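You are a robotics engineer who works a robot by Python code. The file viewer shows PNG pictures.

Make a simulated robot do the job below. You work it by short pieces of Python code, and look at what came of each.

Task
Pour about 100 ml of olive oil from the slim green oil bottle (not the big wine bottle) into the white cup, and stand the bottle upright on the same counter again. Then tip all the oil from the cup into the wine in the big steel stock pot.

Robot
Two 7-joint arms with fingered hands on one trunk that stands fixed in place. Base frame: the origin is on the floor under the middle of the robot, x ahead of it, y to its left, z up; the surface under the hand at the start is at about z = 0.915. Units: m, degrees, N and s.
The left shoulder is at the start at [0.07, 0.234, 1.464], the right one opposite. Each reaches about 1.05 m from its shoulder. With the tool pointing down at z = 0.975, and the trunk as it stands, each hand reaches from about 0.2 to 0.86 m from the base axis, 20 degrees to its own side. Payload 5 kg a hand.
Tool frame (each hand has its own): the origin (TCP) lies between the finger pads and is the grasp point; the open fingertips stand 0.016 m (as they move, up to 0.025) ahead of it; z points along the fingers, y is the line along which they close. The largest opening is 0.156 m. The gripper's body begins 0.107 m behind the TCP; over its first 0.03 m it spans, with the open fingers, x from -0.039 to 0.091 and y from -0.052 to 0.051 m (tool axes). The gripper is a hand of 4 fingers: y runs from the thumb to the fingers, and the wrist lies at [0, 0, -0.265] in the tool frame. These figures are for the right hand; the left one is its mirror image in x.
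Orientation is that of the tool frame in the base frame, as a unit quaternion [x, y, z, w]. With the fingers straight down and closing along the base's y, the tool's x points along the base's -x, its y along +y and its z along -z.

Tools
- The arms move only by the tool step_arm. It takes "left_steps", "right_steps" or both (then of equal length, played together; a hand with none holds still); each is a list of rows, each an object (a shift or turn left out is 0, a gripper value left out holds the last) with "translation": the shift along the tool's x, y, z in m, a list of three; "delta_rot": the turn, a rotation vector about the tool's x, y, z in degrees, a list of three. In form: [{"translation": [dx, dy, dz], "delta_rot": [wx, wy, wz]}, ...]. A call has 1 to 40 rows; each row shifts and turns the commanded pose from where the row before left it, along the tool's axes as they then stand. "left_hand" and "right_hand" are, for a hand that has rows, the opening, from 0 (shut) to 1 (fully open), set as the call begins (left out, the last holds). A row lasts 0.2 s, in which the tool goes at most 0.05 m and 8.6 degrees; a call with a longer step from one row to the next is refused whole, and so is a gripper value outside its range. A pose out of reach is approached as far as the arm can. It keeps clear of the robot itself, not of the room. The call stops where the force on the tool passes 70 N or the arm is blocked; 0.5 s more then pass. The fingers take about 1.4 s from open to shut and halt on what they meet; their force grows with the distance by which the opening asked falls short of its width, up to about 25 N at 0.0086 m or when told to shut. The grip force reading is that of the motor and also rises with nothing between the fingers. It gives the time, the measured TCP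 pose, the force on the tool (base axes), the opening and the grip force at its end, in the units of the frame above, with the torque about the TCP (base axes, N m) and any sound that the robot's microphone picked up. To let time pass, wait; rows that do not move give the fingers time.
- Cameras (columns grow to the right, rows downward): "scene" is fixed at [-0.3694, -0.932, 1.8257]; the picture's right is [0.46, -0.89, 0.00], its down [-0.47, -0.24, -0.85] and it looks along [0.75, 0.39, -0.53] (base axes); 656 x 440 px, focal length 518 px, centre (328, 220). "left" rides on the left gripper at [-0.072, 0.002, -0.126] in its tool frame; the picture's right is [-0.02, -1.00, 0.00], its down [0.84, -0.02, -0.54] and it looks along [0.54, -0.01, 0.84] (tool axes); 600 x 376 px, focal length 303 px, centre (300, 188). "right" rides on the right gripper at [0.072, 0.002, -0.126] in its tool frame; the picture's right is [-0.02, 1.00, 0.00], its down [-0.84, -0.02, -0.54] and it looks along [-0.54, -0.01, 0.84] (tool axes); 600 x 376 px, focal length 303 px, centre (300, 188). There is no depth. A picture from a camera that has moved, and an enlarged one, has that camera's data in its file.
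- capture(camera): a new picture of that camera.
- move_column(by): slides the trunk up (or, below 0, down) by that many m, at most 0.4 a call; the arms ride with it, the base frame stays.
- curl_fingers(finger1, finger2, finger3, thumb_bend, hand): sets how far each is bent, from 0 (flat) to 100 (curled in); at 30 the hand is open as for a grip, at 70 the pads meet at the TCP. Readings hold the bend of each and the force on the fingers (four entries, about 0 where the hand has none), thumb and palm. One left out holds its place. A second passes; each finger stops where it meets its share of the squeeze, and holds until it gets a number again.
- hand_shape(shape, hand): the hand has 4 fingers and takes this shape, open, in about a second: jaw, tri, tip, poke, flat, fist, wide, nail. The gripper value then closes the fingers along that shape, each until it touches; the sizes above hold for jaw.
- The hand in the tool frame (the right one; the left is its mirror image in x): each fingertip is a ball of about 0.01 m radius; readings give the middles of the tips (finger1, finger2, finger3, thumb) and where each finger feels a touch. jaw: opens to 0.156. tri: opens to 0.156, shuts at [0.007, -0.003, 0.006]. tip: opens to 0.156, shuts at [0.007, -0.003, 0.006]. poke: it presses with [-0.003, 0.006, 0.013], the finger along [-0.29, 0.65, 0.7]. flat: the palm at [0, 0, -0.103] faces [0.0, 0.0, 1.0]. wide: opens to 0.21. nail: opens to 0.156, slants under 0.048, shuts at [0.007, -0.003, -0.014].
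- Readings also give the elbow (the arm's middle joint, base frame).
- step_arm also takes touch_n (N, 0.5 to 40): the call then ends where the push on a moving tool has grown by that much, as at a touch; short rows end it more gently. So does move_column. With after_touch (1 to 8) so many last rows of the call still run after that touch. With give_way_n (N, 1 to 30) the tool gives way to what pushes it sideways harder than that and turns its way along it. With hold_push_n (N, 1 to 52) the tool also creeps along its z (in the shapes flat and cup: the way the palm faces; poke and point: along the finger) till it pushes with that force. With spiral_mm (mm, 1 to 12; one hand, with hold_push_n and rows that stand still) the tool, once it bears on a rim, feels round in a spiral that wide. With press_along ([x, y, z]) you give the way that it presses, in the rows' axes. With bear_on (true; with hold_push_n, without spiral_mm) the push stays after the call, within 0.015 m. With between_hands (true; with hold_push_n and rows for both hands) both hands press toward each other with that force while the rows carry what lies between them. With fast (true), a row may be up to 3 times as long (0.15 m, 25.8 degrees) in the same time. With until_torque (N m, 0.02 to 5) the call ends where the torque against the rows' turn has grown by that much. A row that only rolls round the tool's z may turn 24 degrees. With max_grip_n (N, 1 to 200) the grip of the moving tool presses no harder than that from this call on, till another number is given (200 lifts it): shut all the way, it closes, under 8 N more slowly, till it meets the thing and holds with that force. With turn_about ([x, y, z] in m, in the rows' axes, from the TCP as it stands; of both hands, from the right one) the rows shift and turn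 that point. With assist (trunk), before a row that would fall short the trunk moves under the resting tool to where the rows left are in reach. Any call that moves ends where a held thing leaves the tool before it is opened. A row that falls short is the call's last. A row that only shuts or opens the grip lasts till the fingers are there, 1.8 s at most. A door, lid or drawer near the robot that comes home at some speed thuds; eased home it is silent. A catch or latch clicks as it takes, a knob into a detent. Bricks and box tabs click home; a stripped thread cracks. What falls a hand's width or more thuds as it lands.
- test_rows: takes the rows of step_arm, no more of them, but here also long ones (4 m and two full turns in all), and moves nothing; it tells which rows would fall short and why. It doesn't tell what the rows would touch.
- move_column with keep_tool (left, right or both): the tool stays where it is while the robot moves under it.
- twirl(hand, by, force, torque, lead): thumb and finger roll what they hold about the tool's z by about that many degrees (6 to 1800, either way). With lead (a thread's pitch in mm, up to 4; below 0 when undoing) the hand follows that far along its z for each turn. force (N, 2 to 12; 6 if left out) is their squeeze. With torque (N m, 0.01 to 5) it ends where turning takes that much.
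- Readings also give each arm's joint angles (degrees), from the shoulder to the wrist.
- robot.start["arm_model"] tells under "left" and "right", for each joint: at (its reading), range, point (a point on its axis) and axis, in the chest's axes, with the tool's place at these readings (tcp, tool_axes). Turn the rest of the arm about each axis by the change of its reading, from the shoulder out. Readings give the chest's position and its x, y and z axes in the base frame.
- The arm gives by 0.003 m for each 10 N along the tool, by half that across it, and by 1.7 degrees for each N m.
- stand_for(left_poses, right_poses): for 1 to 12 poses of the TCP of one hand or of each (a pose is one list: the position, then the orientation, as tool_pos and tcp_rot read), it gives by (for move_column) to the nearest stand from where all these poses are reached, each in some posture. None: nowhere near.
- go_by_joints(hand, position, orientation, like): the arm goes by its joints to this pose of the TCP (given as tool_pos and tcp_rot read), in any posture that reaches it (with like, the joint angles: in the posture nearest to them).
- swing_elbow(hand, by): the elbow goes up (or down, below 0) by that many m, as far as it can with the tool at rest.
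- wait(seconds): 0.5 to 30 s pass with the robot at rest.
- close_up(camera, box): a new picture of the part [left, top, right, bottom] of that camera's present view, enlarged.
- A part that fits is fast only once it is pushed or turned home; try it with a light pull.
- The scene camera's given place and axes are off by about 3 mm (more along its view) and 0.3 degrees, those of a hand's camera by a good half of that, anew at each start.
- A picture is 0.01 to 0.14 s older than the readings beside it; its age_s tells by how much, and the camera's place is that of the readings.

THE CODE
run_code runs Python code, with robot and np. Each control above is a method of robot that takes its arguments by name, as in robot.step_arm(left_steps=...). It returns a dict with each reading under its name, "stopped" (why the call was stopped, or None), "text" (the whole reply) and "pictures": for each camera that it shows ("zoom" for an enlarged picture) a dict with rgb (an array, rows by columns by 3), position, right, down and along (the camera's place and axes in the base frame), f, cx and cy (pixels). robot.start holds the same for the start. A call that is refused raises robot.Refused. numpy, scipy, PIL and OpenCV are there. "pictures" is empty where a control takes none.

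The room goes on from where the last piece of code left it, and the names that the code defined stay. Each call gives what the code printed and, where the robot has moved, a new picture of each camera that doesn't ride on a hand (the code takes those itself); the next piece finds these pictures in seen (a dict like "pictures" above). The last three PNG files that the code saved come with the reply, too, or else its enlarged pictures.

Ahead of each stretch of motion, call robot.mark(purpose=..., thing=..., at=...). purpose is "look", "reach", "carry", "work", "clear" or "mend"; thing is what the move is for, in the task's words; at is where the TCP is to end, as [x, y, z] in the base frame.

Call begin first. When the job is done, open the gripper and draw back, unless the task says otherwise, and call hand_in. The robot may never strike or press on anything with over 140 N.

Request:
begin()

```text
The code runs in /workdir/runs/start0.
clock: 0.0
left_tool_pos: [0.4527, -0.0147, 1.4232]
left_tcp_rot: [-0.001, 1.0, 0.0, 0.0]
left_wrist_force: [-0.1, -0.3, -0.5]
left_wrist_torque: [-0.02, 0.02, -0.02]
left_width: 0.156
left_gripper_force: 0.1
left_shape: jaw
left_bend: [30.0, 30.0, 30.0, 30.0]
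left_finger forces: [0.0, 0.0, 0.1, 0.1, 0.0, 0.0]
left_fingertips: [[-0.0215, 0.0878, 0.0057], [0.0219, 0.0877, 0.0061], [0.0222, -0.088, 0.0063], [-0.0219, -0.0878, 0.0063]]
left_joint angles: [121.7, 31.6, -95.5, 100.7, -61.4, 96.0, -20.6]
left_elbow: [0.3407, 0.3904, 1.6281]
right_tool_pos: [0.395, -0.6002, 1.3771]
right_tcp_rot: [0.0, 1.0, 0.0, 0.0]
right_wrist_force: [-0.5, -0.5, -0.2]
right_wrist_torque: [0.02, -0.01, -0.02]
right_width: 0.1559
right_gripper_force: 0.0
right_shape: jaw
right_bend: [30.0, 30.0, 30.0, 30.0]
right_finger forces: [0.0, 0.0, 0.1, 0.0, 0.0, 0.1]
right_fingertips: [[0.0221, 0.0871, 0.0064], [-0.0218, 0.0868, 0.0061], [-0.0216, -0.0873, 0.0054], [0.0222, -0.0866, 0.0054]]
right_joint angles: [39.1, 124.4, -39.6, 98.0, -63.5, 90.9, 76.0]
right_elbow: [-0.0243, -0.5359, 1.6232]
trunk travel left (down, up): [-0.85, 0.09]
chest position: [0.0005, -0.0005, 1.4656]
chest axes: [[1.0, 0.0002, -0.0001], [-0.0002, 1.0, 0.0002], [0.0001, -0.0002, 1.0]]
at 0 s; pictures: scene
```

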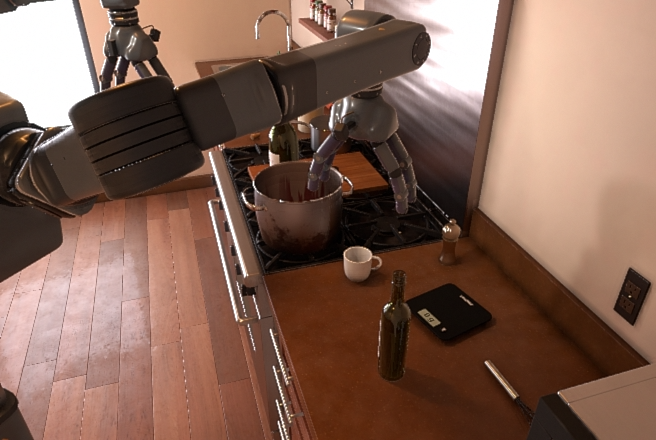

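```python
from PIL import Image
import json
print({k:v for k,v in robot.start.items() if k not in ('pictures','text')})
pics={}
for c in ['scene','left','right']:
    r=robot.capture(camera=c)
    p=r['pictures'][c]
    pics[c]=p
    print(c,{k:v for k,v in p.items() if k!='rgb'})
    Image.fromarray(p['rgb']).save(f'{c}0.png')
```

```text
{'stopped': None, 'clock': 0.0, 'left_tool_pos': [0.4527, -0.0147, 1.4232], 'left_tcp_rot': [-0.001, 1.0, 0.0, 0.0], 'left_wrist_force': [-0.1, -0.3, -0.5], 'left_wrist_torque': [-0.02, 0.02, -0.02], 'left_width': 0.156, 'left_gripper_force': 0.1, 'left_shape': 'jaw', 'left_bend': [30.0, 30.0, 30.0, 30.0], 'left_finger forces': [0.0, 0.0, 0.1, 0.1, 0.0, 0.0], 'left_fingertips': [[-0.0215, 0.0878, 0.0057], [0.0219, 0.0877, 0.0061], [0.0222, -0.088, 0.0063], [-0.0219, -0.0878, 0.0063]], 'left_joint angles': [121.7, 31.6, -95.5, 100.7, -61.4, 96.0, -20.6], 'left_elbow': [0.3407, 0.3904, 1.6281], 'right_tool_pos': [0.395, -0.6002, 1.3771], 'right_tcp_rot': [0.0, 1.0, 0.0, 0.0], 'right_wrist_force': [-0.5, -0.5, -0.2], 'right_wrist_torque': [0.02, -0.01, -0.02], 'right_width': 0.1559, 'right_gripper_force': 0.0, 'right_shape': 'jaw', 'right_bend': [30.0, 30.0, 30.0, 30.0], 'right_finger forces': [0.0, 0.0, 0.1, 0.0, 0.0, 0.1], 'right_fingertips': [[0.0221, 0.0871, 0.0064], [-0.0218, 0.0868, 0.0061], [-0.0216, -0.0873, 0.0054], [0.0222, -0.0866, 0.0054]], 'right_joint angles': [39.1, 124.4, -39.6, 98.0, -63.5, 90.9, 76.0], 'right_elbow': [-0.0243, -0.5359, 1.6232], 'trunk travel left (down, up)': [-0.85, 0.09], 'chest position': [0.0005, -0.0005, 1.4656], 'chest axes': [[1.0, 0.0002, -0.0001], [-0.0002, 1.0, 0.0002], [0.0001, -0.0002, 1.0]], 'arm_model': {'left': {'at': [121.73, 31.56, -95.54, 100.66, -61.41, 96.02, -20.59], 'range': [[-66.0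, 170.0], [-23.0, 147.0], [-147.0, 147.0], [2.0, 144.0], [-164.0, 164.0], [-115.0, 115.0], [-172.0, 172.0]], 'point': [[0.0698, 0.1573, 0.0001], [0.0698, 0.2339, 0.0], [0.1462, 0.2891, 0.0473], [0.3407, 0.39, 0.1638], [0.4146, 0.276, 0.1938], [0.4521, -0.0153, 0.2242], [0.4521, -0.0154, 0.1692]], 'axis': [[0.0, -1.0, 0.0002], [-0.526, 0.0002, 0.8505], [-0.7247, -0.5235, -0.4481], [0.4806, 0.082, -0.8731], [-0.3513, 0.9302, -0.106], [0.9355, 0.3533, 0.0], [-0.0004, 0.001, 1.0]], 'slides': [False, False, False, False, False, False, False], 'tcp': [0.4522, -0.0156, -0.0404], 'tool_axes': [[-1.0, -0.0017, -0.0004], [-0.0017, 1.0, -0.001], [0.0004, -0.001, -1.0]]}, 'right': {'at': [39.09, 124.43, -39.6, 98.03, -63.55, 90.9, 76.01], 'range': [[-66.0, 170.0], [-23.0, 147.0], [-147.0, 147.0], [2.0, 144.0], [-164.0, 164.0], [-115.0, 115.0], [-172.0, 172.0]], 'point': [[0.0698, -0.1567, 0.0001], [0.0698, -0.2333, 0.0001], [0.0322, -0.3202, 0.0464], [-0.0249, -0.5349, 0.157], [0.0989, -0.5961, 0.1737], [0.3942, -0.5997, 0.1782], [0.3942, -0.5997, 0.1232]], 'axis': [[0.0, -1.0, 0.0002], [-0.7761, -0.0001, -0.6306], [-0.3565, -0.8247, 0.439], [0.094, 0.4358, 0.8951], [0.9702, -0.2416, 0.0158], [0.2417, 0.9704, -0.0002], [0.0001, -0.0002, -1.0]], 'slides': [False, False, False, False, False, False, False], 'tcp': [0.3942, -0.5997, -0.0864], 'tool_axes': [[-1.0, -0.0001, -0.0001], [-0.0001, 1.0, -0.0002], [0.0001, -0.0002, -1.0]]}}}
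scene {'position': array([-0.3694, -0.932 ,  1.8257]), 'right': array([ 0.4594, -0.8882,  0.    ]), 'down': array([-0.4696, -0.2429, -0.8488]), 'along': array([ 0.7539,  0.39  , -0.5287]), 'f': 518.0, 'cx': 328.0, 'cy': 220.0, 'age_s': 0.125}
left {'position': array([ 0.5248, -0.0137,  1.5502]), 'right': array([ 2.730e-02, -9.997e-01,  4.000e-04]), 'down': array([-0.8388, -0.0228,  0.5441]), 'along': array([-0.5438, -0.0152, -0.839 ]), 'f': 303.2, 'cx': 300.0, 'cy': 188.0, 'age_s': 0.132}
right {'position': array([ 0.3233, -0.5995,  1.5057]), 'right': array([ 2.420e-02,  9.997e-01, -7.000e-04]), 'down': array([ 0.8381, -0.0199,  0.5451]), 'along': array([ 0.545 , -0.0139, -0.8383]), 'f': 303.2, 'cx': 300.0, 'cy': 188.0, 'age_s': 0.104}
at 0 s; pictures: scene0.png, left0.png, right0.png
```

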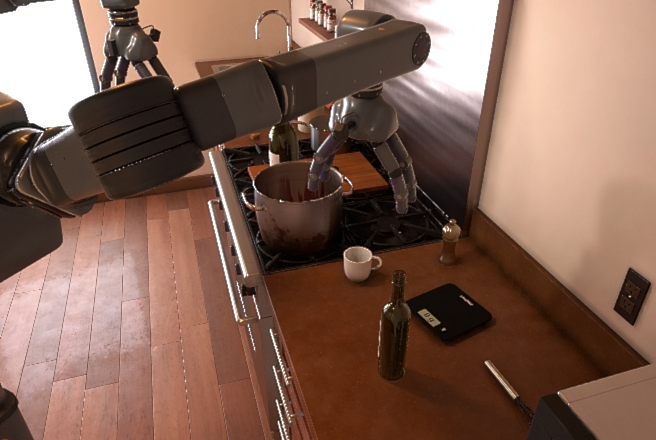

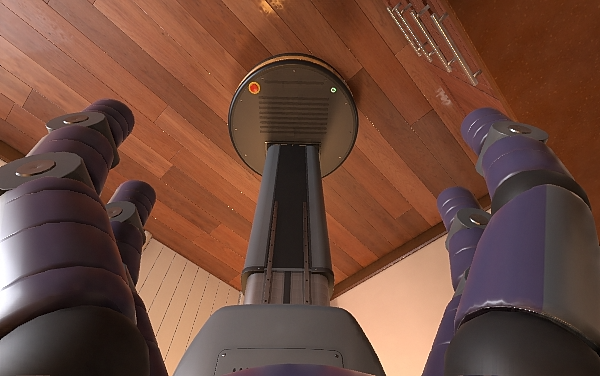

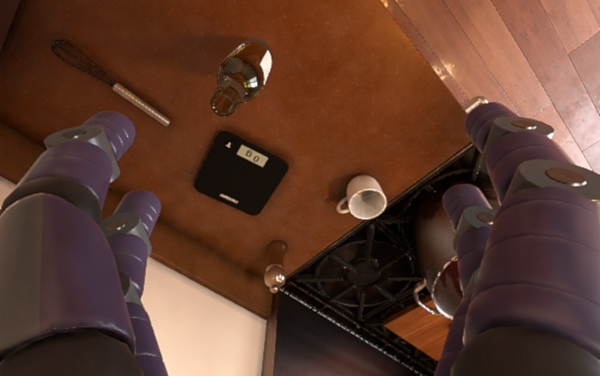

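```python
def zoom(c,box,name):
    r=robot.close_up(camera=c,box=box)
    p=r['pictures']['zoom']
    Image.fromarray(p['rgb']).save(name)
    print(name,p['rgb'].shape,{k:v for k,v in p.items() if k!='rgb'})
    return p
z1=zoom('scene',[330,235,510,390],'z1.png')
z2=zoom('scene',[220,110,400,280],'z2.png')
z3=zoom('right',[180,25,400,230],'z3.png')
```

```text
z1.png (440, 656, 3) {'position': array([-0.3694, -0.932 ,  1.8257]), 'right': array([ 0.4594, -0.8882,  0.    ]), 'down': array([-0.4696, -0.2429, -0.8488]), 'along': array([ 0.7539,  0.39  , -0.5287]), 'f': 1470.5, 'cx': 66.8, 'cy': -42.6, 'age_s': 0.125}
z2.png (440, 656, 3) {'position': array([-0.3694, -0.932 ,  1.8257]), 'right': array([ 0.4594, -0.8882,  0.    ]), 'down': array([-0.4696, -0.2429, -0.8488]), 'along': array([ 0.7539,  0.39  , -0.5287]), 'f': 1340.7, 'cx': 374.6, 'cy': 284.7, 'age_s': 0.125}
z3.png (376, 600, 3) {'position': array([ 0.3233, -0.5995,  1.5057]), 'right': array([ 2.420e-02,  9.997e-01, -7.000e-04]), 'down': array([ 0.8381, -0.0199,  0.5451]), 'along': array([ 0.545 , -0.0139, -0.8383]), 'f': 556.1, 'cx': 318.3, 'cy': 299.0, 'age_s': 0.104}
at 0 s; pictures: z1.png, z2.png, z3.png
```

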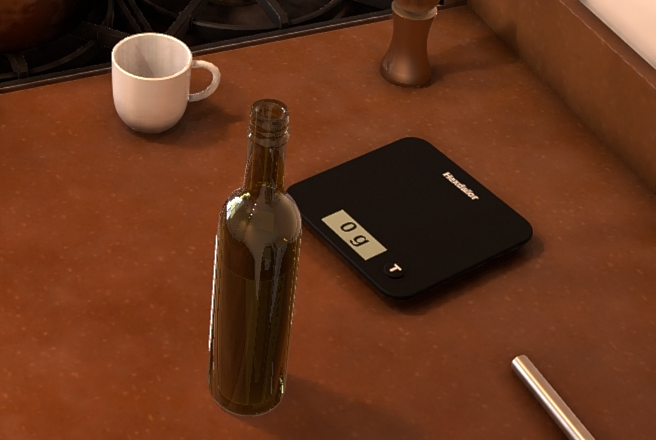

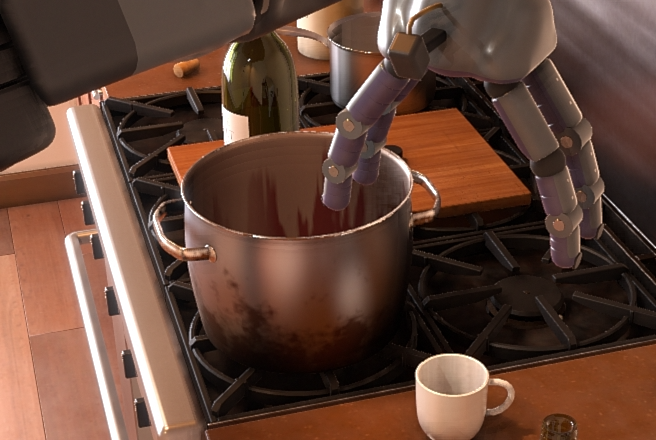

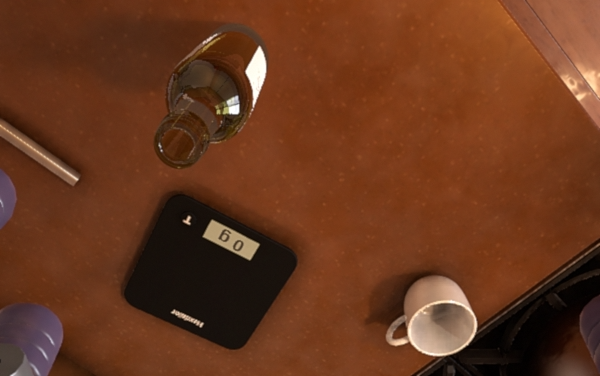

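```python
z4=zoom('scene',[335,240,395,290],'z4.png')
z5=zoom('right',[325,165,405,230],'z5.png')
z6=zoom('right',[195,30,290,125],'z6.png')
```

```text
z4.png (440, 656, 3) {'position': array([-0.3694, -0.932 ,  1.8257]), 'right': array([ 0.4594, -0.8882,  0.    ]), 'down': array([-0.4696, -0.2429, -0.8488]), 'along': array([ 0.7539,  0.39  , -0.5287]), 'f': 4558.4, 'cx': 2.4, 'cy': -176.0, 'age_s': 0.125}
z5.png (376, 600, 3) {'position': array([ 0.3233, -0.5995,  1.5057]), 'right': array([ 2.420e-02,  9.997e-01, -7.000e-04]), 'down': array([ 0.8381, -0.0199,  0.5451]), 'along': array([ 0.545 , -0.0139, -0.8383]), 'f': 1753.8, 'cx': -76.0, 'cy': 133.0, 'age_s': 0.104}
z6.png (376, 600, 3) {'position': array([ 0.3233, -0.5995,  1.5057]), 'right': array([ 2.420e-02,  9.997e-01, -7.000e-04]), 'down': array([ 0.8381, -0.0199,  0.5451]), 'along': array([ 0.545 , -0.0139, -0.8383]), 'f': 1200.0, 'cx': 527.6, 'cy': 625.3, 'age_s': 0.104}
at 0 s; pictures: z4.png, z5.png, z6.png
```

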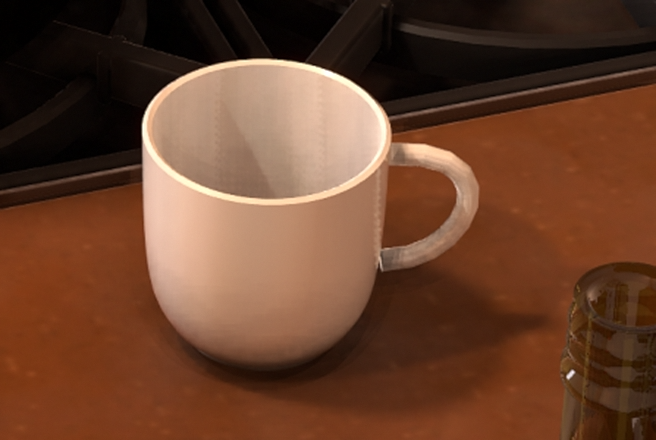

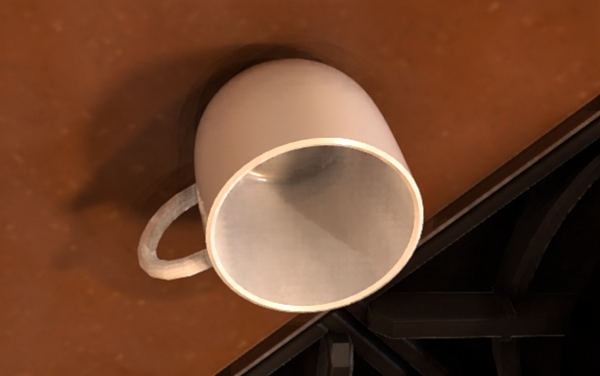

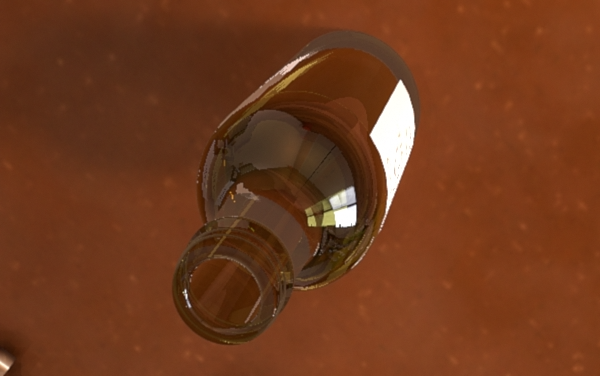

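```python
from scipy.spatial.transform import Rotation as Rot
from scipy.optimize import least_squares
def ray(p,u,v):
    d=p['along']+p['right']*(u-p['cx'])/p['f']+p['down']*(v-p['cy'])/p['f']
    return np.array(p['position']),d/np.linalg.norm(d)
def proj(p,X):
    d=np.asarray(X)-p['position']
    z=d@p['along']
    return np.stack([p['cx']+p['f']*(d@p['right'])/z,p['cy']+p['f']*(d@p['down'])/z],-1)
def onz(p,u,v,z):
    o,d=ray(p,u,v); return o+d*(z-o[2])/d[2]
def tri(*obs):
    A=np.zeros((3,3));b=np.zeros(3)
    for p,u,v in obs:
        o,d=ray(p,u,v);M=np.eye(3)-np.outer(d,d);A+=M;b+=M@o
    X=np.linalg.solve(A,b)
    res=[np.linalg.norm(np.cross(X-ray(p,u,v)[0],ray(p,u,v)[1])) for p,u,v in obs]
    return X,np.round(res,4)
np.set_printoptions(precision=4,suppress=True)
print('cup rim c',tri((z4,266,131),(z5,315,225)))
print('bottle mouth',tri((z4,622,297),(z6,226,292)), tri((z1,269,109),(z3,179,143)))
print('T',tri((z1,394,268),(z3,188,220)))
print('0 g',tri((z1,354,233),(z3,232,240)))
print('logo',tri((z1,461,187),(z3,187,317)))
print('whisk end',tri((z1,519,360),(z3,76,180)))
print('handle tip',tri((z4,478,195),(z5,140,255)))
def circfit(obs,c0,r0):
    def f(x):
        out=[]
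        for p,pts in obs:
            for u,v in pts:
                P=onz(p,u,v,x[2]); out.append(np.linalg.norm(P[:2]-x[:2])-x[3])
        return out
    s=least_squares(f,list(c0)+[r0]); return s.x,np.abs(s.fun).max()
print(circfit([(z4,[(142,130),(266,58),(391,135),(270,205),(180,76),(352,80),(180,184),(355,186)]),(z5,[(206,240),(330,138),(424,212),(298,312),(240,172),(395,161),(390,280),(232,290)])],[0.7,-0.45,0.99],0.04))
# pot rim
print(circfit([(z2,[(181,190),(300,131),(413,180),(297,238),(215,150),(375,143),(210,220),(380,219)])],[0.7,-0.2,1.15],0.13))
for z in [1.10,1.13,1.15,1.18]:
    print(z,[onz(z2,u,v,z) for u,v in [(181,190),(413,180),(297,238),(300,131)]])
```

```text
cup rim c (array([ 0.7092, -0.4661,  0.9811]), array([0.0016, 0.0016]))
bottle mouth (array([ 0.4201, -0.6814,  1.1917]), array([0.0005, 0.0005])) (array([ 0.4198, -0.682 ,  1.1924]), array([0.0008, 0.0008]))
T (array([ 0.5873, -0.7536,  0.9308]), array([0.0001, 0.0001]))
0 g (array([ 0.6158, -0.7081,  0.9279]), array([0.0011, 0.0011]))
logo (array([ 0.7238, -0.7768,  0.926 ]), array([0.0003, 0.0003]))
whisk end (array([ 0.5407, -0.872 ,  0.9219]), array([0.0003, 0.0003]))
handle tip (array([ 0.7418, -0.5265,  0.9548]), array([0.0016, 0.0016]))
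(array([ 0.7109, -0.4657,  0.9805,  0.0397]), np.float64(0.0017228789427439078))
(array([-0.3694, -0.932 ,  1.8257,  0.    ]), np.float64(2.0378278232328883e-08))
1.1 [array([ 0.7464, -0.1031,  1.1   ]), array([ 0.892 , -0.3301,  1.1   ]), array([ 0.7118, -0.2779,  1.1   ]), array([ 0.9464, -0.1459,  1.1   ])]
1.13 [array([ 0.7003, -0.1374,  1.13  ]), array([ 0.8398, -0.355 ,  1.13  ]), array([ 0.6671, -0.305 ,  1.13  ]), array([ 0.892 , -0.1784,  1.13  ])]
1.15 [array([ 0.6695, -0.1602,  1.15  ]), array([ 0.805 , -0.3716,  1.15  ]), array([ 0.6373, -0.323 ,  1.15  ]), array([ 0.8557, -0.2001,  1.15  ])]
1.18 [array([ 0.6234, -0.1945,  1.18  ]), array([ 0.7529, -0.3965,  1.18  ]), array([ 0.5926, -0.35  ,  1.18  ]), array([ 0.8013, -0.2326,  1.18  ])]
at 0 s; pictures: none, as the robot has not moved
```

```python
z7=zoom('right',[390,170,530,340],'z7.png')
z8=zoom('scene',[235,150,365,270],'z8.png')
z9=zoom('scene',[360,260,430,390],'z9.png')
```

```text
z7.png (376, 600, 3) {'position': array([ 0.3233, -0.5995,  1.5057]), 'right': array([ 0.0242,  0.9997, -0.0007]), 'down': array([ 0.8381, -0.0199,  0.5451]), 'along': array([ 0.545 , -0.0139, -0.8383]), 'f': 670.6, 'cx': -53.9, 'cy': 39.8, 'age_s': 0.104}
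z8.png (440, 656, 3) {'position': array([-0.3694, -0.932 ,  1.8257]), 'right': array([ 0.4594, -0.8882,  0.    ]), 'down': array([-0.4696, -0.2429, -0.8488]), 'along': array([ 0.7539,  0.39  , -0.5287]), 'f': 1899.4, 'cx': 430.7, 'cy': 256.7, 'age_s': 0.125}
z9.png (440, 656, 3) {'position': array([-0.3694, -0.932 ,  1.8257]), 'right': array([ 0.4594, -0.8882,  0.    ]), 'down': array([-0.4696, -0.2429, -0.8488]), 'along': array([ 0.7539,  0.39  , -0.5287]), 'f': 1753.2, 'cx': 101.2, 'cy': -135.4, 'age_s': 0.125}
at 0 s; pictures: z7.png, z8.png, z9.png
```

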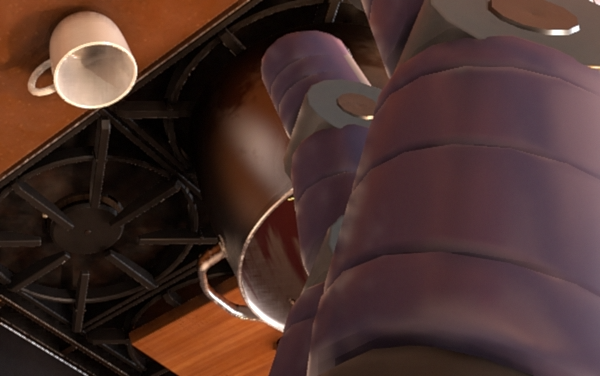

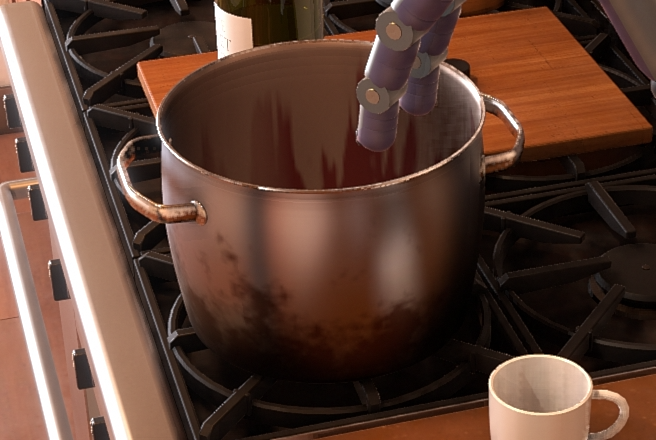

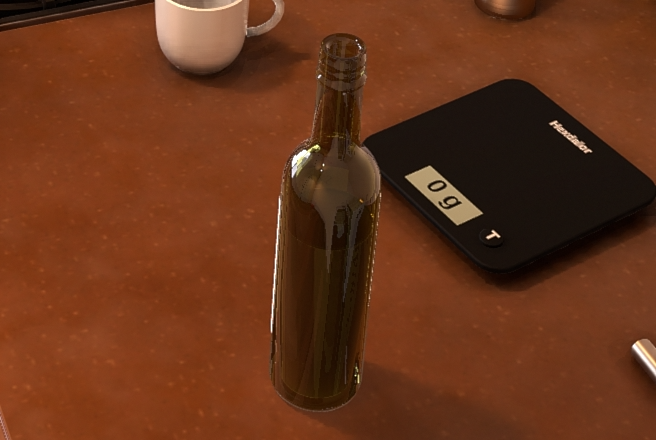

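```python
import cv2
pot,e=circfit([(z8,[(157,122),(175,85),(240,52),(320,40),(450,67),(484,108),(460,150),(400,179),(310,190),(230,181),(175,155)]),(z7,[(291,191),(262,221),(244,255),(241,280),(255,309),(281,328)])],[0.75,-0.25,1.13],0.13)
print(pot,e)
print('pot handle',tri((z8,522,140),(z7,203,275)))
# scale corners
for a,b in [((z1,414,137),(z3,240,349)),((z1,533,234),(z3,124,295)),((z1,397,299),(z3,176,194)),((z1,288,189),(z3,298,258))]:
    print(tri(a,b), onz(*a,0.929), onz(*b,0.929))
def overlay(p,circles,name,scale=1):
    im=np.ascontiguousarray(p['rgb']).copy()
    t=np.linspace(0,2*np.pi,60)
    for (x,y,z,r) in circles:
        P=np.stack([x+r*np.cos(t),y+r*np.sin(t),z+0*t],-1)
        cv2.polylines(im,[np.round(proj(p,P)*16).astype(np.int32)],True,(0,255,0),1,cv2.LINE_AA,4)
    Image.fromarray(im).save(name)
bx,by=0.420,-0.682
bc=[(bx,by,0.915,0.030),(bx,by,1.0,0.030),(bx,by,1.10,0.030),(bx,by,1.135,0.0135),(bx,by,1.192,0.0135)]
overlay(z9,bc,'o1.png');overlay(z6,bc,'o2.png')
cx_,cy_=0.7105,-0.4657
overlay(z4,[(cx_,cy_,0.9805,0.0397),(cx_,cy_,0.94,0.038),(cx_,cy_,0.915,0.028),(cx_,cy_,0.905,0.024)],'o3.png')
```

```text
[ 0.8248 -0.2106  1.1009  0.1329] 0.0031786186503963976
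pot handle (array([ 0.8691, -0.3705,  1.0909]), array([0.0037, 0.0037]))
(array([ 0.7813, -0.7161,  0.9209]), array([0.0009, 0.0009])) [ 0.7721 -0.7184  0.929 ] [ 0.7741 -0.7138  0.929 ]
(array([ 0.6887, -0.8497,  0.927 ]), array([0.0008, 0.0008])) [ 0.6873 -0.8503  0.929 ] [ 0.6867 -0.8482  0.929 ]
(array([ 0.5593, -0.7647,  0.9236]), array([0.0009, 0.0009])) [ 0.5546 -0.7663  0.929 ] [ 0.5565 -0.7625  0.929 ]
(array([ 0.6426, -0.6343,  0.9282]), array([0.0032, 0.0032])) [ 0.6446 -0.6367  0.929 ] [ 0.6399 -0.6316  0.929 ]
at 0 s; pictures: o1.png, o2.png, o3.png
```

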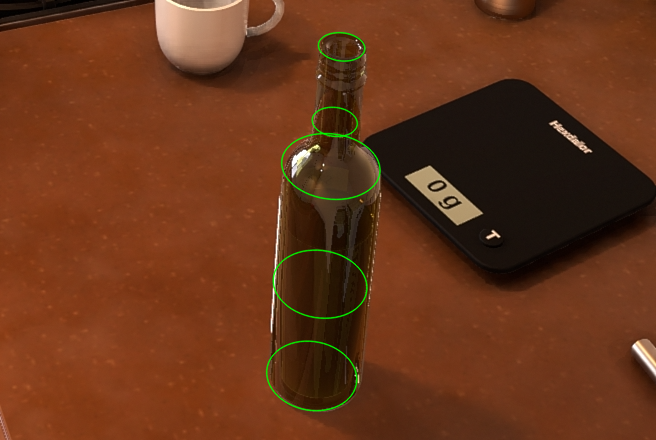

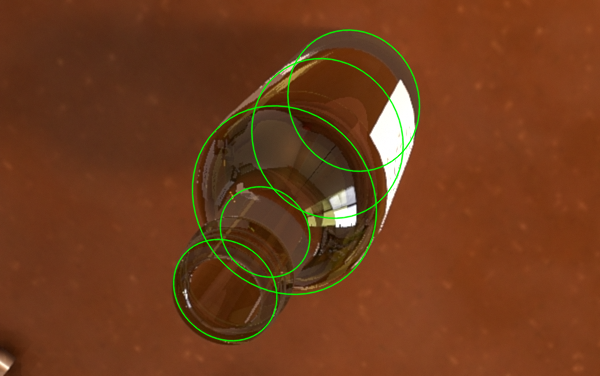

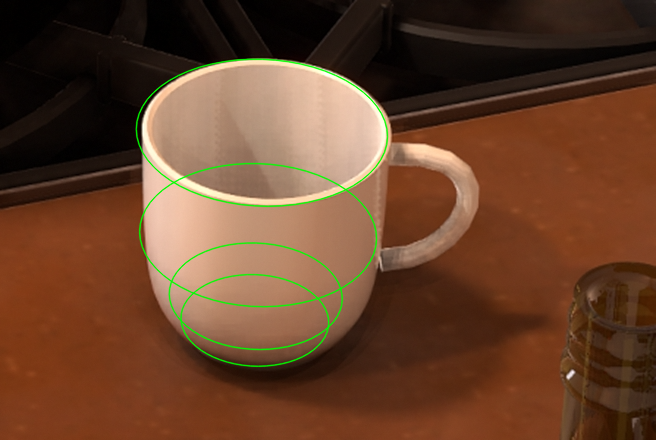

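```python
S=pics['scene'];RC=pics['right']
print('counter edge',onz(S,266,277,0.915),onz(S,315,437,0.915))
print('stove line',onz(S,266,277,0.915),onz(S,440,240,0.915))
print('back',onz(S,470,236,0.915),onz(S,600,365,0.915))
print('mill',onz(z1,405,68,0.915),tri((S,452,221),(RC,279,281)))
print('pot handles',[onz(z8,120,172,z) for z in (1.07,1.09)],[onz(z8,522,140,z) for z in (1.07,1.09)])
for z in (1.1,1.15,1.2): print('microwave',z,onz(S,541,398,z),onz(S,650,366,z))
print('whisk',onz(RC,55,45,0.93))
am=robot.start['arm_model']['right']
Q0=np.array(am['at']);PT=np.array(am['point']);AX=np.array(am['axis']);AX/=np.linalg.norm(AX,axis=1)[:,None]
RNG=np.array(am['range']);T0=np.array(am['tcp']);R0=np.array(am['tool_axes']).T
chest=np.array(robot.start['chest position'])
def fk(q,ch=None):
    ch=chest if ch is None else ch
    R=np.eye(3);t=np.zeros(3);pts=[]
    for i in range(7):
        pts.append(R@PT[i]+t+ch)
        Ri=Rot.from_rotvec(AX[i]*np.radians(q[i]-Q0[i])).as_matrix()
        t=t+R@(PT[i]-Ri@PT[i]);R=R@Ri
    return R@T0+t+ch,R@R0,np.array(pts)
def ik(p,R,q0,w=0.0004,ch=None):
    def f(q):
        P,Rq,_=fk(q,ch)
        return np.r_[(P-p),0.3*Rot.from_matrix(R.T@Rq).as_rotvec(),w*np.radians(q-q0)]
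    s=least_squares(f,np.clip(q0,RNG[:,0]+3.01,RNG[:,1]-3.01),bounds=(RNG[:,0]+3,RNG[:,1]-3),x_scale=50)
    return s.x,np.linalg.norm(s.fun[:6])
def orient(az,down,camtop):
    a,d=np.radians([az,down])
    z=np.array([np.cos(a)*np.cos(d),np.sin(a)*np.cos(d),-np.sin(d)])
    up=np.array([np.cos(a)*np.sin(d),np.sin(a)*np.sin(d),np.cos(d)])
    x=up if camtop else -up
    return np.stack([x,np.cross(z,x),z],1)
def rows_between(poses):
    rows=[]
    for (p0,Ra),(p1,Rb) in zip(poses[:-1],poses[1:]):
        rows.append({'translation':(Ra.T@(p1-p0)).tolist(),'delta_rot':np.degrees(Rot.from_matrix(Ra.T@Rb).as_rotvec()).tolist()})
    return rows
p_now=np.array(robot.start['right_tool_pos']);R_now=Rot.from_quat(robot.start['right_tcp_rot']).as_matrix()
print(fk(Q0))
for camtop in (False,True):
    r=robot.test_rows(right_steps=rows_between([(p_now,R_now),(np.array([0.71,-0.466,0.955]),orient(-45,35,camtop))]))
    print(r)
```

```text
counter edge [ 0.5781 -0.2446  0.915 ] [ 0.1925 -0.6122  0.915 ]
stove line [ 0.5781 -0.2446  0.915 ] [ 0.9851 -0.6261  0.915 ]
back [ 1.0507 -0.7039  0.915 ] [ 0.657  -1.1036  0.915 ]
mill [ 0.8974 -0.6746  0.915 ] (array([ 0.8924, -0.6673,  1.04  ]), array([0.0101, 0.0101]))
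pot handles [array([ 0.7078, -0.0912,  1.07  ]), array([ 0.6793, -0.1135,  1.09  ])] [array([ 0.9069, -0.3576,  1.07  ]), array([ 0.8731, -0.3728,  1.09  ])]
microwave 1.1 [ 0.3219 -0.9839  1.1   ] [ 0.4878 -1.1499  1.1   ]
microwave 1.15 [ 0.2742 -0.9803  1.15  ] [ 0.4288 -1.1349  1.15  ]
microwave 1.2 [ 0.2266 -0.9768  1.2   ] [ 0.3697 -1.1199  1.2   ]
whisk [ 0.3917 -1.0266  0.93  ]
(array([ 0.3947, -0.6002,  1.3792]), array([[-1.    , -0.0001,  0.0001],
       [-0.0001,  1.    , -0.0002],
       [-0.0001, -0.0002, -1.    ]]), array([[ 0.0703, -0.1572,  1.4657],
       [ 0.0703, -0.2338,  1.4657],
       [ 0.0327, -0.3207,  1.512 ],
       [-0.0244, -0.5354,  1.6226],
       [ 0.0994, -0.5966,  1.6393],
       [ 0.3947, -0.6002,  1.6438],
       [ 0.3947, -0.6002,  1.5888]]))
{'stopped': None, 'text': 'right hand would fall short: row 1 (row 1: joint 5, 7 at its end (1 is at the shoulder); short by 0.059 m and 8.0 degrees; another posture of the arm reaches the last pose; with assist the robot looks for a place from which the rows are in reach)\nright fingertips at the last pose, as now bent (base frame): [[0.765, -0.399, 0.934], [0.783, -0.417, 0.97], [0.66, -0.54, 0.97], [0.642, -0.522, 0.934]]', 'right hand would fall short': 'row 1 (row 1: joint 5, 7 at its end (1 is at the shoulder); short by 0.059 m and 8.0 degrees; another posture of the arm reaches the last pose; with assist the robot looks for a place from which the rows are in reach)', 'right fingertips at the last pose, as now bent (base frame)': [[0.765, -0.399, 0.934], [0.783, -0.417, 0.97], [0.66, -0.54, 0.97], [0.642, -0.522, 0.934]], 'pictures': {}}
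{'stopped': None, 'text': 'every row is in reach\nright fingertips at the last pose, as now bent (base frame): [[0.66, -0.54, 0.97], [0.642, -0.522, 0.934], [0.765, -0.399, 0.934], [0.783, -0.417, 0.97]]', 'every row is in reach': '', 'right fingertips at the last pose, as now bent (base frame)': [[0.66, -0.54, 0.97], [0.642, -0.522, 0.934], [0.765, -0.399, 0.934], [0.783, -0.417, 0.97]], 'pictures': {}}
at 0 s; pictures: scene
```

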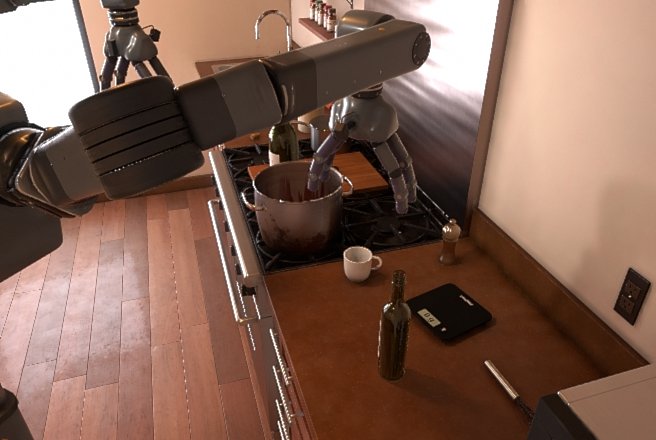

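```python
from scipy.spatial.transform import Slerp
def lin(a,b,n):
    s=Slerp([0,1],Rot.from_matrix([a[1],b[1]]))
    return [(a[0]+(b[0]-a[0])*t,s(t).as_matrix()) for t in np.linspace(0,1,n+1)[1:]]
def follow(poses,q,ch=None,verbose=False):
    worst=0
    for p,R in poses:
        q,e=ik(p,R,q,ch=ch);worst=max(worst,e)
        if verbose: print(np.round(q),round(e,4))
    return q,worst
def show(n,q,e,ch=None):
    P,R,pts=fk(q,ch);print(n,np.round(q),'err',round(e,4),'elbow',np.round(pts[3],2),'wrist',np.round(pts[5],2))
def hz(az): return np.array([np.cos(np.radians(az)),np.sin(np.radians(az)),0])
def tilt(az_to,deg): # tips 'up' toward azimuth az_to
    return Rot.from_rotvec(np.cross([0,0,1],hz(az_to))*np.radians(deg)).as_matrix()
A=(np.array([0.7105,-0.4657,0.953]),orient(-45,30,True))
B=(np.array([0.675,-0.752,0.968]),orient(-55,30,True))
C=(np.array([0.42,-0.682,1.04]),orient(-55,5,True))
q,e=follow(lin((p_now,R_now),A,20),Q0);show('A',q,e);qA=q
q,e=follow(lin(A,B,8),q);show('B',q,e)
q,e=follow(lin(B,C,10),q);show('C',q,e);qC=q
for az in (-10,-25,-40):
  for sgn in (-1,1):
    Rr=orient(az,5,True);to=az+90*sgn
    lip=np.array([0.675,-0.752,1.03])
    D0=(lip-0.15*hz(to)+[0,0,0.05],Rr)
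    q,e=follow(lin(C,D0,10),qC)
    D1=(lip-0.15*hz(to),tilt(to,85)@Rr)
    q,e=follow(lin(D0,D1,10),q);show(f'D az{az} sgn{sgn}',q,e)
for az in (-40,-20,0,20):
  for sgn in (-1,1):
    Rr=orient(az,30,True);to=az+90*sgn
    c=np.array([0.825,-0.21,1.19])-0.04*hz(to)
    q,e=follow(lin(A,(c,Rr),10),qA)
    ps=[(c,tilt(to,t)@Rr) for t in range(10,125,10)]
    q,e=follow(ps,q);show(f'E az{az} sgn{sgn}',q,e)
```

```text
A [ -63.  144.   15.   98. -144.   48.   50.] err 0.0949 elbow [ 0.34 -0.43  1.57] wrist [ 0.51 -0.35  1.19]
B [ -63.  126.    8.   80. -149.   36.   43.] err 0.0882 elbow [ 0.27 -0.52  1.53] wrist [ 0.5  -0.58  1.18]
C [ -63.  138.  -10.  115. -161.   86.   83.] err 0.0623 elbow [ 0.32 -0.47  1.55] wrist [ 0.29 -0.46  1.13]
D az-10 sgn-1 [ -63.  144.    9.   91. -161.   48.  135.] err 0.2066 elbow [ 0.34 -0.44  1.57] wrist [ 0.54 -0.43  1.19]
D az-10 sgn1 [  36.   55.  -40.    7. -161.  -48. -121.] err 0.0226 elbow [ 0.22 -0.51  1.3 ] wrist [ 0.39 -0.81  1.05]
D az-25 sgn-1 [ -63.  144.    8.   90. -161.   52.  140.] err 0.1543 elbow [ 0.34 -0.44  1.57] wrist [ 0.54 -0.44  1.19]
D az-25 sgn1 [ -63.  135.   -8.   77. -161.   42.  -21.] err 0.1788 elbow [ 0.3  -0.48  1.55] wrist [ 0.47 -0.65  1.19]
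D az-40 sgn-1 [ -63.  144.    7.   88. -161.   54.  144.] err 0.1288 elbow [ 0.34 -0.44  1.57] wrist [ 0.55 -0.46  1.19]
D az-40 sgn1 [ -63.  135.  -10.   84. -161.   54.  -15.] err 0.1256 elbow [ 0.3  -0.49  1.55] wrist [ 0.44 -0.62  1.17]
E az-40 sgn-1 [ -63.  144.   48.  104. -161.   66.  142.] err 0.1712 elbow [ 0.35 -0.42  1.58] wrist [ 0.57 -0.15  1.33]
E az-40 sgn1 [ -63.  144.   45.  107. -156.   99.  -86.] err 0.2175 elbow [ 0.35 -0.42  1.58] wrist [ 0.54 -0.16  1.31]
E az-20 sgn-1 [ -63.  144.   48.  101. -161.   51.  138.] err 0.1842 elbow [ 0.35 -0.42  1.58] wrist [ 0.58 -0.16  1.34]
E az-20 sgn1 [ -63.  144.   43.  107. -161.   89.  -84.] err 0.1688 elbow [ 0.35 -0.42  1.58] wrist [ 0.54 -0.17  1.29]
E az0 sgn-1 [-63. 144.  12.  93. -61. -61.  30.] err 0.1479 elbow [ 0.34 -0.43  1.57] wrist [ 0.56 -0.31  1.22]
E az0 sgn1 [ -63.  144.   44.  105. -161.   78.  -85.] err 0.1502 elbow [ 0.35 -0.42  1.58] wrist [ 0.55 -0.17  1.3 ]
E az20 sgn-1 [-63. 144.  11.  85. -83. -63.  50.] err 0.0877 elbow [ 0.34 -0.44  1.57] wrist [ 0.58 -0.36  1.22]
E az20 sgn1 [ -63.  144.   44.  101. -161.   63.  -89.] err 0.1669 elbow [ 0.35 -0.42  1.58] wrist [ 0.58 -0.18  1.31]
at 0 s; pictures: none, as the robot has not moved
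```

```python
MID=RNG.mean(1);HALF=(RNG[:,1]-RNG[:,0])/2
def fkj(q,ch=None):
    ch=chest if ch is None else ch
    R=np.eye(3);t=np.zeros(3);pts=[];ax=[]
    for i in range(7):
        pts.append(R@PT[i]+t+ch);ax.append(R@AX[i])
        a=AX[i];th=np.radians(q[i]-Q0[i]);K=np.array([[0,-a[2],a[1]],[a[2],0,-a[0]],[-a[1],a[0],0]])
        Ri=np.eye(3)+np.sin(th)*K+(1-np.cos(th))*K@K
        t=t+R@(PT[i]-Ri@PT[i]);R=R@Ri
    P=R@T0+t+ch;pts=np.array(pts);ax=np.array(ax)
    J=np.vstack([np.cross(ax,P-pts).T,0.3*ax.T])
    return P,R@R0,pts,J
def ik(p,R,q0,ch=None,center=0.0,it=60):
    q=np.array(q0,float)
    for k in range(it):
        P,Rq,pts,J=fkj(q,ch)
        e=np.r_[p-P,0.3*Rot.from_matrix(R@Rq.T).as_rotvec()]
        Jp=J.T@np.linalg.inv(J@J.T+1e-4*np.eye(6))
        dq=np.degrees(Jp@e)
        if center and k<it//2:
            g=-((q-MID)/HALF)**3/HALF*100
            dq+=center*(np.eye(7)-Jp@J)@g
        m=np.abs(dq).max()
        if m>15:dq*=15/m
        q=np.clip(q+dq,RNG[:,0]+2,RNG[:,1]-2)
        if np.linalg.norm(e)<1e-4 and (not center or k>=it//2):break
    return q,np.linalg.norm(e)
rng=np.random.default_rng(0)
def allsol(pose,ch=None,n=60):
    out=[]
    for i in range(n):
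        q,e=ik(*pose,rng.uniform(RNG[:,0],RNG[:,1]),ch=ch,center=10,it=80)
        if e<1e-3 and not any(np.abs(q-o).max()<25 for o in out): out.append(q)
    return out
for n,ps in (('A',A),('B',B),('C',C)):
    for q in allsol(ps): show(n,q,0)
```

```text
A [  25.   49.  -62.   84.  -15.  -68. -160.] err 0 elbow [ 0.19 -0.48  1.24] wrist [ 0.55 -0.3   1.09]
A [  4.   7.  -3.  79. -49. -49. 163.] err 0 elbow [ 0.13 -0.27  1.12] wrist [ 0.55 -0.3   1.09]
A [  85.   45. -145.   89.   14.  -66. -124.] err 0 elbow [ 0.33 -0.47  1.41] wrist [ 0.55 -0.3   1.09]
A [  51.   55.  -97.   86.   -2.  -69. -145.] err 0 elbow [ 0.25 -0.5   1.32] wrist [ 0.55 -0.3   1.09]
A [  3.   6.  10.  92. 144.  49. -41.] err 0 elbow [ 0.12 -0.28  1.12] wrist [ 0.55 -0.3   1.09]
A [ 93. -20. 145.  93.  40. -31. -59.] err 0 elbow [ 0.41 -0.13  1.46] wrist [ 0.55 -0.3   1.09]
A [  81.   47. -122.   83. -162.   67.   34.] err 0 elbow [ 0.32 -0.47  1.41] wrist [ 0.55 -0.3   1.09]
A [  7.  32. -14.  90. 157.  62. -18.] err 0 elbow [ 0.14 -0.41  1.17] wrist [ 0.55 -0.3   1.09]
B [ 69.  -5. 106.  64. -23. -10.  32.] err 0 elbow [ 0.4  -0.24  1.33] wrist [ 0.54 -0.56  1.1 ]
B [ 76.  -1. 115.  67.  -5. -13.   2.] err 0 elbow [ 0.41 -0.26  1.36] wrist [ 0.54 -0.56  1.1 ]
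B [  74.   -1.  128.   59. -123.   12.  113.] err 0 elbow [ 0.4  -0.25  1.35] wrist [ 0.54 -0.56  1.1 ]
B [ 63.  -7.  98.  61. -40.  -9.  57.] err 0 elbow [ 0.38 -0.22  1.3 ] wrist [ 0.54 -0.56  1.1 ]
B [ 14.  16.  19.  61. -39. -35. 150.] err 0 elbow [ 0.18 -0.34  1.15] wrist [ 0.54 -0.56  1.1 ]
B [ 10.  24.  25.  71. 162.  39. -48.] err 0 elbow [ 0.15 -0.39  1.16] wrist [ 0.54 -0.56  1.1 ]
B [  57.   67. -106.   69.    4.  -46. -141.] err 0 elbow [ 0.21 -0.54  1.37] wrist [ 0.54 -0.56  1.1 ]
B [  29.   63.  -64.   67.   -4.  -47. -155.] err 0 elbow [ 0.17 -0.53  1.31] wrist [ 0.54 -0.56  1.1 ]
B [ 35.  -4.  60.  59. -56. -20. 117.] err 0 elbow [ 0.29 -0.24  1.19] wrist [ 0.54 -0.56  1.1 ]
B [ 83.   4. 127.  70.  11. -18. -28.] err 0 elbow [ 0.41 -0.29  1.4 ] wrist [ 0.54 -0.56  1.1 ]
C [  75.  -12.  144.  102. -122.   67.  129.] err 0 elbow [ 0.4  -0.18  1.35] wrist [ 0.27 -0.47  1.06]
C [ 82.  -5. 140. 117.  42. -74. -38.] err 0 elbow [ 0.42 -0.23  1.39] wrist [ 0.27 -0.47  1.06]
C [ 36.  90. -92. 114. 155.  89.  49.] err 0 elbow [ 0.09 -0.59  1.44] wrist [ 0.27 -0.47  1.06]
C [162.  90. 143. 114. 155.  89.  49.] err 0 elbow [ 0.09 -0.59  1.44] wrist [ 0.27 -0.47  1.06]
C [-41.  16.  27. 118. 121.  40.   2.] err 0 elbow [-0.13 -0.35  1.2 ] wrist [ 0.27 -0.47  1.06]
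C [ -30.   -2.   34.  100. -101.  -22. -150.] err 0 elbow [-0.08 -0.24  1.15] wrist [ 0.27 -0.47  1.06]
C [  29.   89. -100.  105.  -31.  -88. -114.] err 0 elbow [ 0.08 -0.58  1.43] wrist [ 0.27 -0.47  1.06]
C [  -4.   89.  -67.  105.  -31.  -88. -115.] err 0 elbow [ 0.08 -0.58  1.43] wrist [ 0.27 -0.47  1.06]
C [  86.   89. -142.  114.  155.   89.   49.] err 0 elbow [ 0.09 -0.58  1.44] wrist [ 0.27 -0.47  1.06]
C [ -22.  -12.   46.  102. -128.   -9. -133.] err 0 elbow [-0.04 -0.18  1.13] wrist [ 0.27 -0.47  1.06]
C [  9.  90. -65. 114. 155.  89.  49.] err 0 elbow [ 0.09 -0.59  1.44] wrist [ 0.27 -0.47  1.06]
C [ 154.   92.  135.  105.  -32.  -88. -115.] err 0 elbow [ 0.08 -0.58  1.42] wrist [ 0.27 -0.47  1.06]
at 0 s; pictures: none, as the robot has not moved
```

```python
def follow(poses,q,ch=None,verbose=False,center=3):
    worst=0
    for p,R in poses:
        q,e=ik(p,R,q,ch=ch,center=center,it=20);worst=max(worst,e)
        if verbose: show('   ',q,e)
    return q,worst
A=(np.array([0.7105,-0.4657,0.952]),orient(-45,38,False))
Apre=(A[0]-0.11*A[1][:,2]+[0,0,0.03],A[1])
B=(np.array([0.671,-0.745,0.968]),orient(-50,38,False))
C=(np.array([0.42,-0.682,1.04]),orient(-55,10,False))
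qApre,e=ik(*Apre,[35,55,-70,90,-10,-60,25]);show('Apre',qApre,e)
for t in np.linspace(0,1,11):
    P,R,pts=fk(Q0+(qApre-Q0)*t);print(round(t,1),P,R[:,2],pts[5])
q,e=follow(lin(Apre,A,4),qApre);show('A',q,e);qA=q
q,e=follow(lin(A,B,8),q);show('B',q,e)
q,e=follow(lin(B,C,10),q);show('C',q,e);qC=q
lip=np.array([0.671,-0.745,1.03])
for az,beta in ((-10,70),(-25,70),(-40,70),(-30,60)):
    Rr=orient(az,10,False);to=az-beta
    D0=(lip-0.15*hz(to)+[0,0,0.05],Rr)
    q,e=follow(lin(C,D0,10),qC);show(f'D0 az{az}',q,e)
    D1=(lip-0.15*hz(to),tilt(to,85)@Rr)
    q,e=follow(lin(D0,D1,10),q);show(f'D1 az{az}',q,e)
for az0,az1 in ((-10,50),(-20,30),(0,60)):
    c=np.array([0.825,-0.21,1.18])
    Rr=orient(az0,38,False)
    q,e=follow(lin(A,(c,Rr),10),qA);show('E0',q,e)
    ps=[]
    for t in range(10,125,10):
        az=az0+(az1-az0)*t/120
        ps.append((c-0.04*hz(az+40),tilt(az+40,t)@orient(az,38,False)))
    q,e=follow(ps,q,verbose=(az0==-10));show(f'E1',q,e)
zb=zoom('scene',[370,295,420,385],'zb.png')
im=np.clip((zb['rgb']/255.)**0.6*330,0,255).astype(np.uint8);Image.fromarray(im).save('zb.png')
```

```text
Apre [ 33.  62. -69. 111.   3. -83.  18.] err 0.0 elbow [ 0.19 -0.53  1.31] wrist [ 0.5  -0.26  1.21]
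0.0 [ 0.3947 -0.6002  1.3792] [ 0.0001 -0.0002 -1.    ] [ 0.3947 -0.6002  1.6438]
0.1 [ 0.4875 -0.5506  1.3397] [ 0.2499  0.1538 -0.956 ] [ 0.4214 -0.5914  1.5927]
0.2 [ 0.5701 -0.4987  1.3216] [ 0.4705  0.2924 -0.8326] [ 0.4457 -0.5761  1.5419]
0.3 [ 0.6402 -0.4567  1.3174] [ 0.6544  0.3703 -0.6593] [ 0.4671 -0.5547  1.4918]
0.4 [ 0.6965 -0.4314  1.3161] [ 0.7989  0.3621 -0.4803] [ 0.4852 -0.5272  1.4432]
0.5 [ 0.738  -0.4232  1.3062] [ 0.9013  0.2675 -0.3409] [ 0.4996 -0.494   1.3964]
0.6 [ 0.7627 -0.4269  1.2795] [ 0.9556  0.1077 -0.2743] [ 0.5098 -0.4554  1.3521]
0.7 [ 0.7677 -0.4338  1.2337] [ 0.9529 -0.0831 -0.2918] [ 0.5156 -0.4119  1.3109]
0.8 [ 0.7505 -0.4354  1.1731] [ 0.8848 -0.2707 -0.3792] [ 0.5163 -0.3638  1.2735]
0.9 [ 0.7102 -0.426   1.1076] [ 0.7496 -0.4314 -0.5021] [ 0.5118 -0.3119  1.2405]
1.0 [ 0.6492 -0.4044  1.0497] [ 0.5572 -0.5572 -0.6157] [ 0.5017 -0.257   1.2126]
A [ 31.  53. -67.  87.  -1. -67.  17.] err 0.0 elbow [ 0.2  -0.5   1.27] wrist [ 0.56 -0.32  1.11]
B [ 25.  67. -58.  72.   7. -42.  12.] err 0.0 elbow [ 0.16 -0.55  1.32] wrist [ 0.54 -0.59  1.13]
C [ -3.  93. -68. 109. -28. -84.  65.] err 0.0 elbow [ 0.08 -0.59  1.45] wrist [ 0.27 -0.47  1.09]
D0 az-10 [  9.  88. -58.  88. -75. -39.  80.] err 0.0 elbow [ 0.09 -0.58  1.43] wrist [ 0.39 -0.55  1.13]
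D1 az-10 [  58.   84.  -97.   71. -150.  -35.  170.] err 0.322 elbow [ 0.13 -0.58  1.43] wrist [ 0.41 -0.68  1.12]
D0 az-25 [ 13.  78. -56.  90. -48. -46.  50.] err 0.0 elbow [ 0.11 -0.57  1.37] wrist [ 0.45 -0.49  1.13]
D1 az-25 [  57.   82.  -97.   74. -119.  -22.  170.] err 0.1981 elbow [ 0.13 -0.58  1.42] wrist [ 0.44 -0.61  1.12]
D0 az-40 [ 19.  64. -54.  84. -34. -58.  31.] err 0.0 elbow [ 0.15 -0.54  1.3 ] wrist [ 0.52 -0.44  1.13]
D1 az-40 [ -7.  51.  -8.  76. -55.  -5. 109.] err 0.0 elbow [ 0.07 -0.51  1.24] wrist [ 0.48 -0.56  1.12]
D0 az-30 [ 12.  77. -56.  93. -42. -53.  45.] err 0.0 elbow [ 0.11 -0.57  1.37] wrist [ 0.45 -0.46  1.13]
D1 az-30 [ 116.   86. -145.   85. -140.   -5.  170.] err 0.3011 elbow [ 0.12 -0.58  1.46] wrist [ 0.46 -0.6   1.21]
E0 [ 48.  42. -62. 100.  13. -68. -22.] err 0.0 elbow [ 0.29 -0.45  1.29] wrist [ 0.62 -0.17  1.34]
    [ 50.  47. -61. 105.  24. -74. -33.] err 0.0 elbow [ 0.28 -0.47  1.31] wrist [ 0.61 -0.2   1.37]
    [ 55.  45. -63. 101.  32. -79. -44.] err 0.0 elbow [ 0.3  -0.46  1.32] wrist [ 0.64 -0.19  1.39]
    [ 61.  42. -67.  97.  37. -84. -54.] err 0.0 elbow [ 0.32 -0.45  1.34] wrist [ 0.66 -0.18  1.4 ]
    [ 66.  38. -71.  92.  41. -89. -63.] err 0.0 elbow [ 0.34 -0.43  1.35] wrist [ 0.69 -0.17  1.41]
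    [ 70.  35. -75.  86.  43. -93. -71.] err 0.0 elbow [ 0.36 -0.41  1.37] wrist [ 0.7  -0.15  1.41]
    [ 74.  31. -81.  81.  43. -96. -79.] err 0.0 elbow [ 0.38 -0.39  1.38] wrist [ 0.72 -0.12  1.4 ]
    [ 76.  28. -86.  77.  42. -99. -86.] err 0.0 elbow [ 0.39 -0.37  1.39] wrist [ 0.73 -0.1   1.39]
    [  78.   25.  -92.   74.   40. -100.  -93.] err 0.0 elbow [ 0.4  -0.35  1.4 ] wrist [ 0.73 -0.08  1.37]
    [  79.   22.  -98.   72.   37. -102.  -98.] err 0.0 elbow [ 0.4  -0.33  1.4 ] wrist [ 0.73 -0.06  1.34]
    [  79.   20. -103.   70.   33. -102. -104.] err 0.0 elbow [ 0.4  -0.32  1.4 ] wrist [ 0.72 -0.04  1.31]
    [  79.   19. -108.   69.   27. -103. -108.] err 0.0 elbow [ 0.4  -0.32  1.39] wrist [ 0.71 -0.03  1.27]
    [  78.   18. -112.   69.   20. -103. -112.] err 0.0 elbow [ 0.4  -0.32  1.38] wrist [ 0.69 -0.03  1.24]
E1 [  78.   18. -112.   69.   20. -103. -112.] err 0.0 elbow [ 0.4  -0.32  1.38] wrist [ 0.69 -0.03  1.24]
E0 [ 49.  36. -62.  96.   8. -77. -15.] err 0.0 elbow [ 0.31 -0.42  1.28] wrist [ 0.63 -0.14  1.34]
E1 [  75.    1. -112.   39.   32. -109. -112.] err 0.0 elbow [ 0.41 -0.21  1.36] wrist [0.76 0.01 1.24]
E0 [ 48.  47. -62. 102.  19. -59. -30.] err 0.0 elbow [ 0.28 -0.47  1.3 ] wrist [ 0.62 -0.21  1.34]
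E1 [  77.   25. -111.   77.   12.  -96. -115.] err 0.0 elbow [ 0.39 -0.36  1.38] wrist [ 0.66 -0.06  1.24]
zb.png (440, 656, 3) {'position': array([-0.3694, -0.932 ,  1.8257]), 'right': array([ 0.4594, -0.8882,  0.    ]), 'down': array([-0.4696, -0.2429, -0.8488]), 'along': array([ 0.7539,  0.39  , -0.5287]), 'f': 2532.5, 'cx': 0.4, 'cy': -366.7, 'age_s': 0.125}
at 0 s; pictures: zb.png
```

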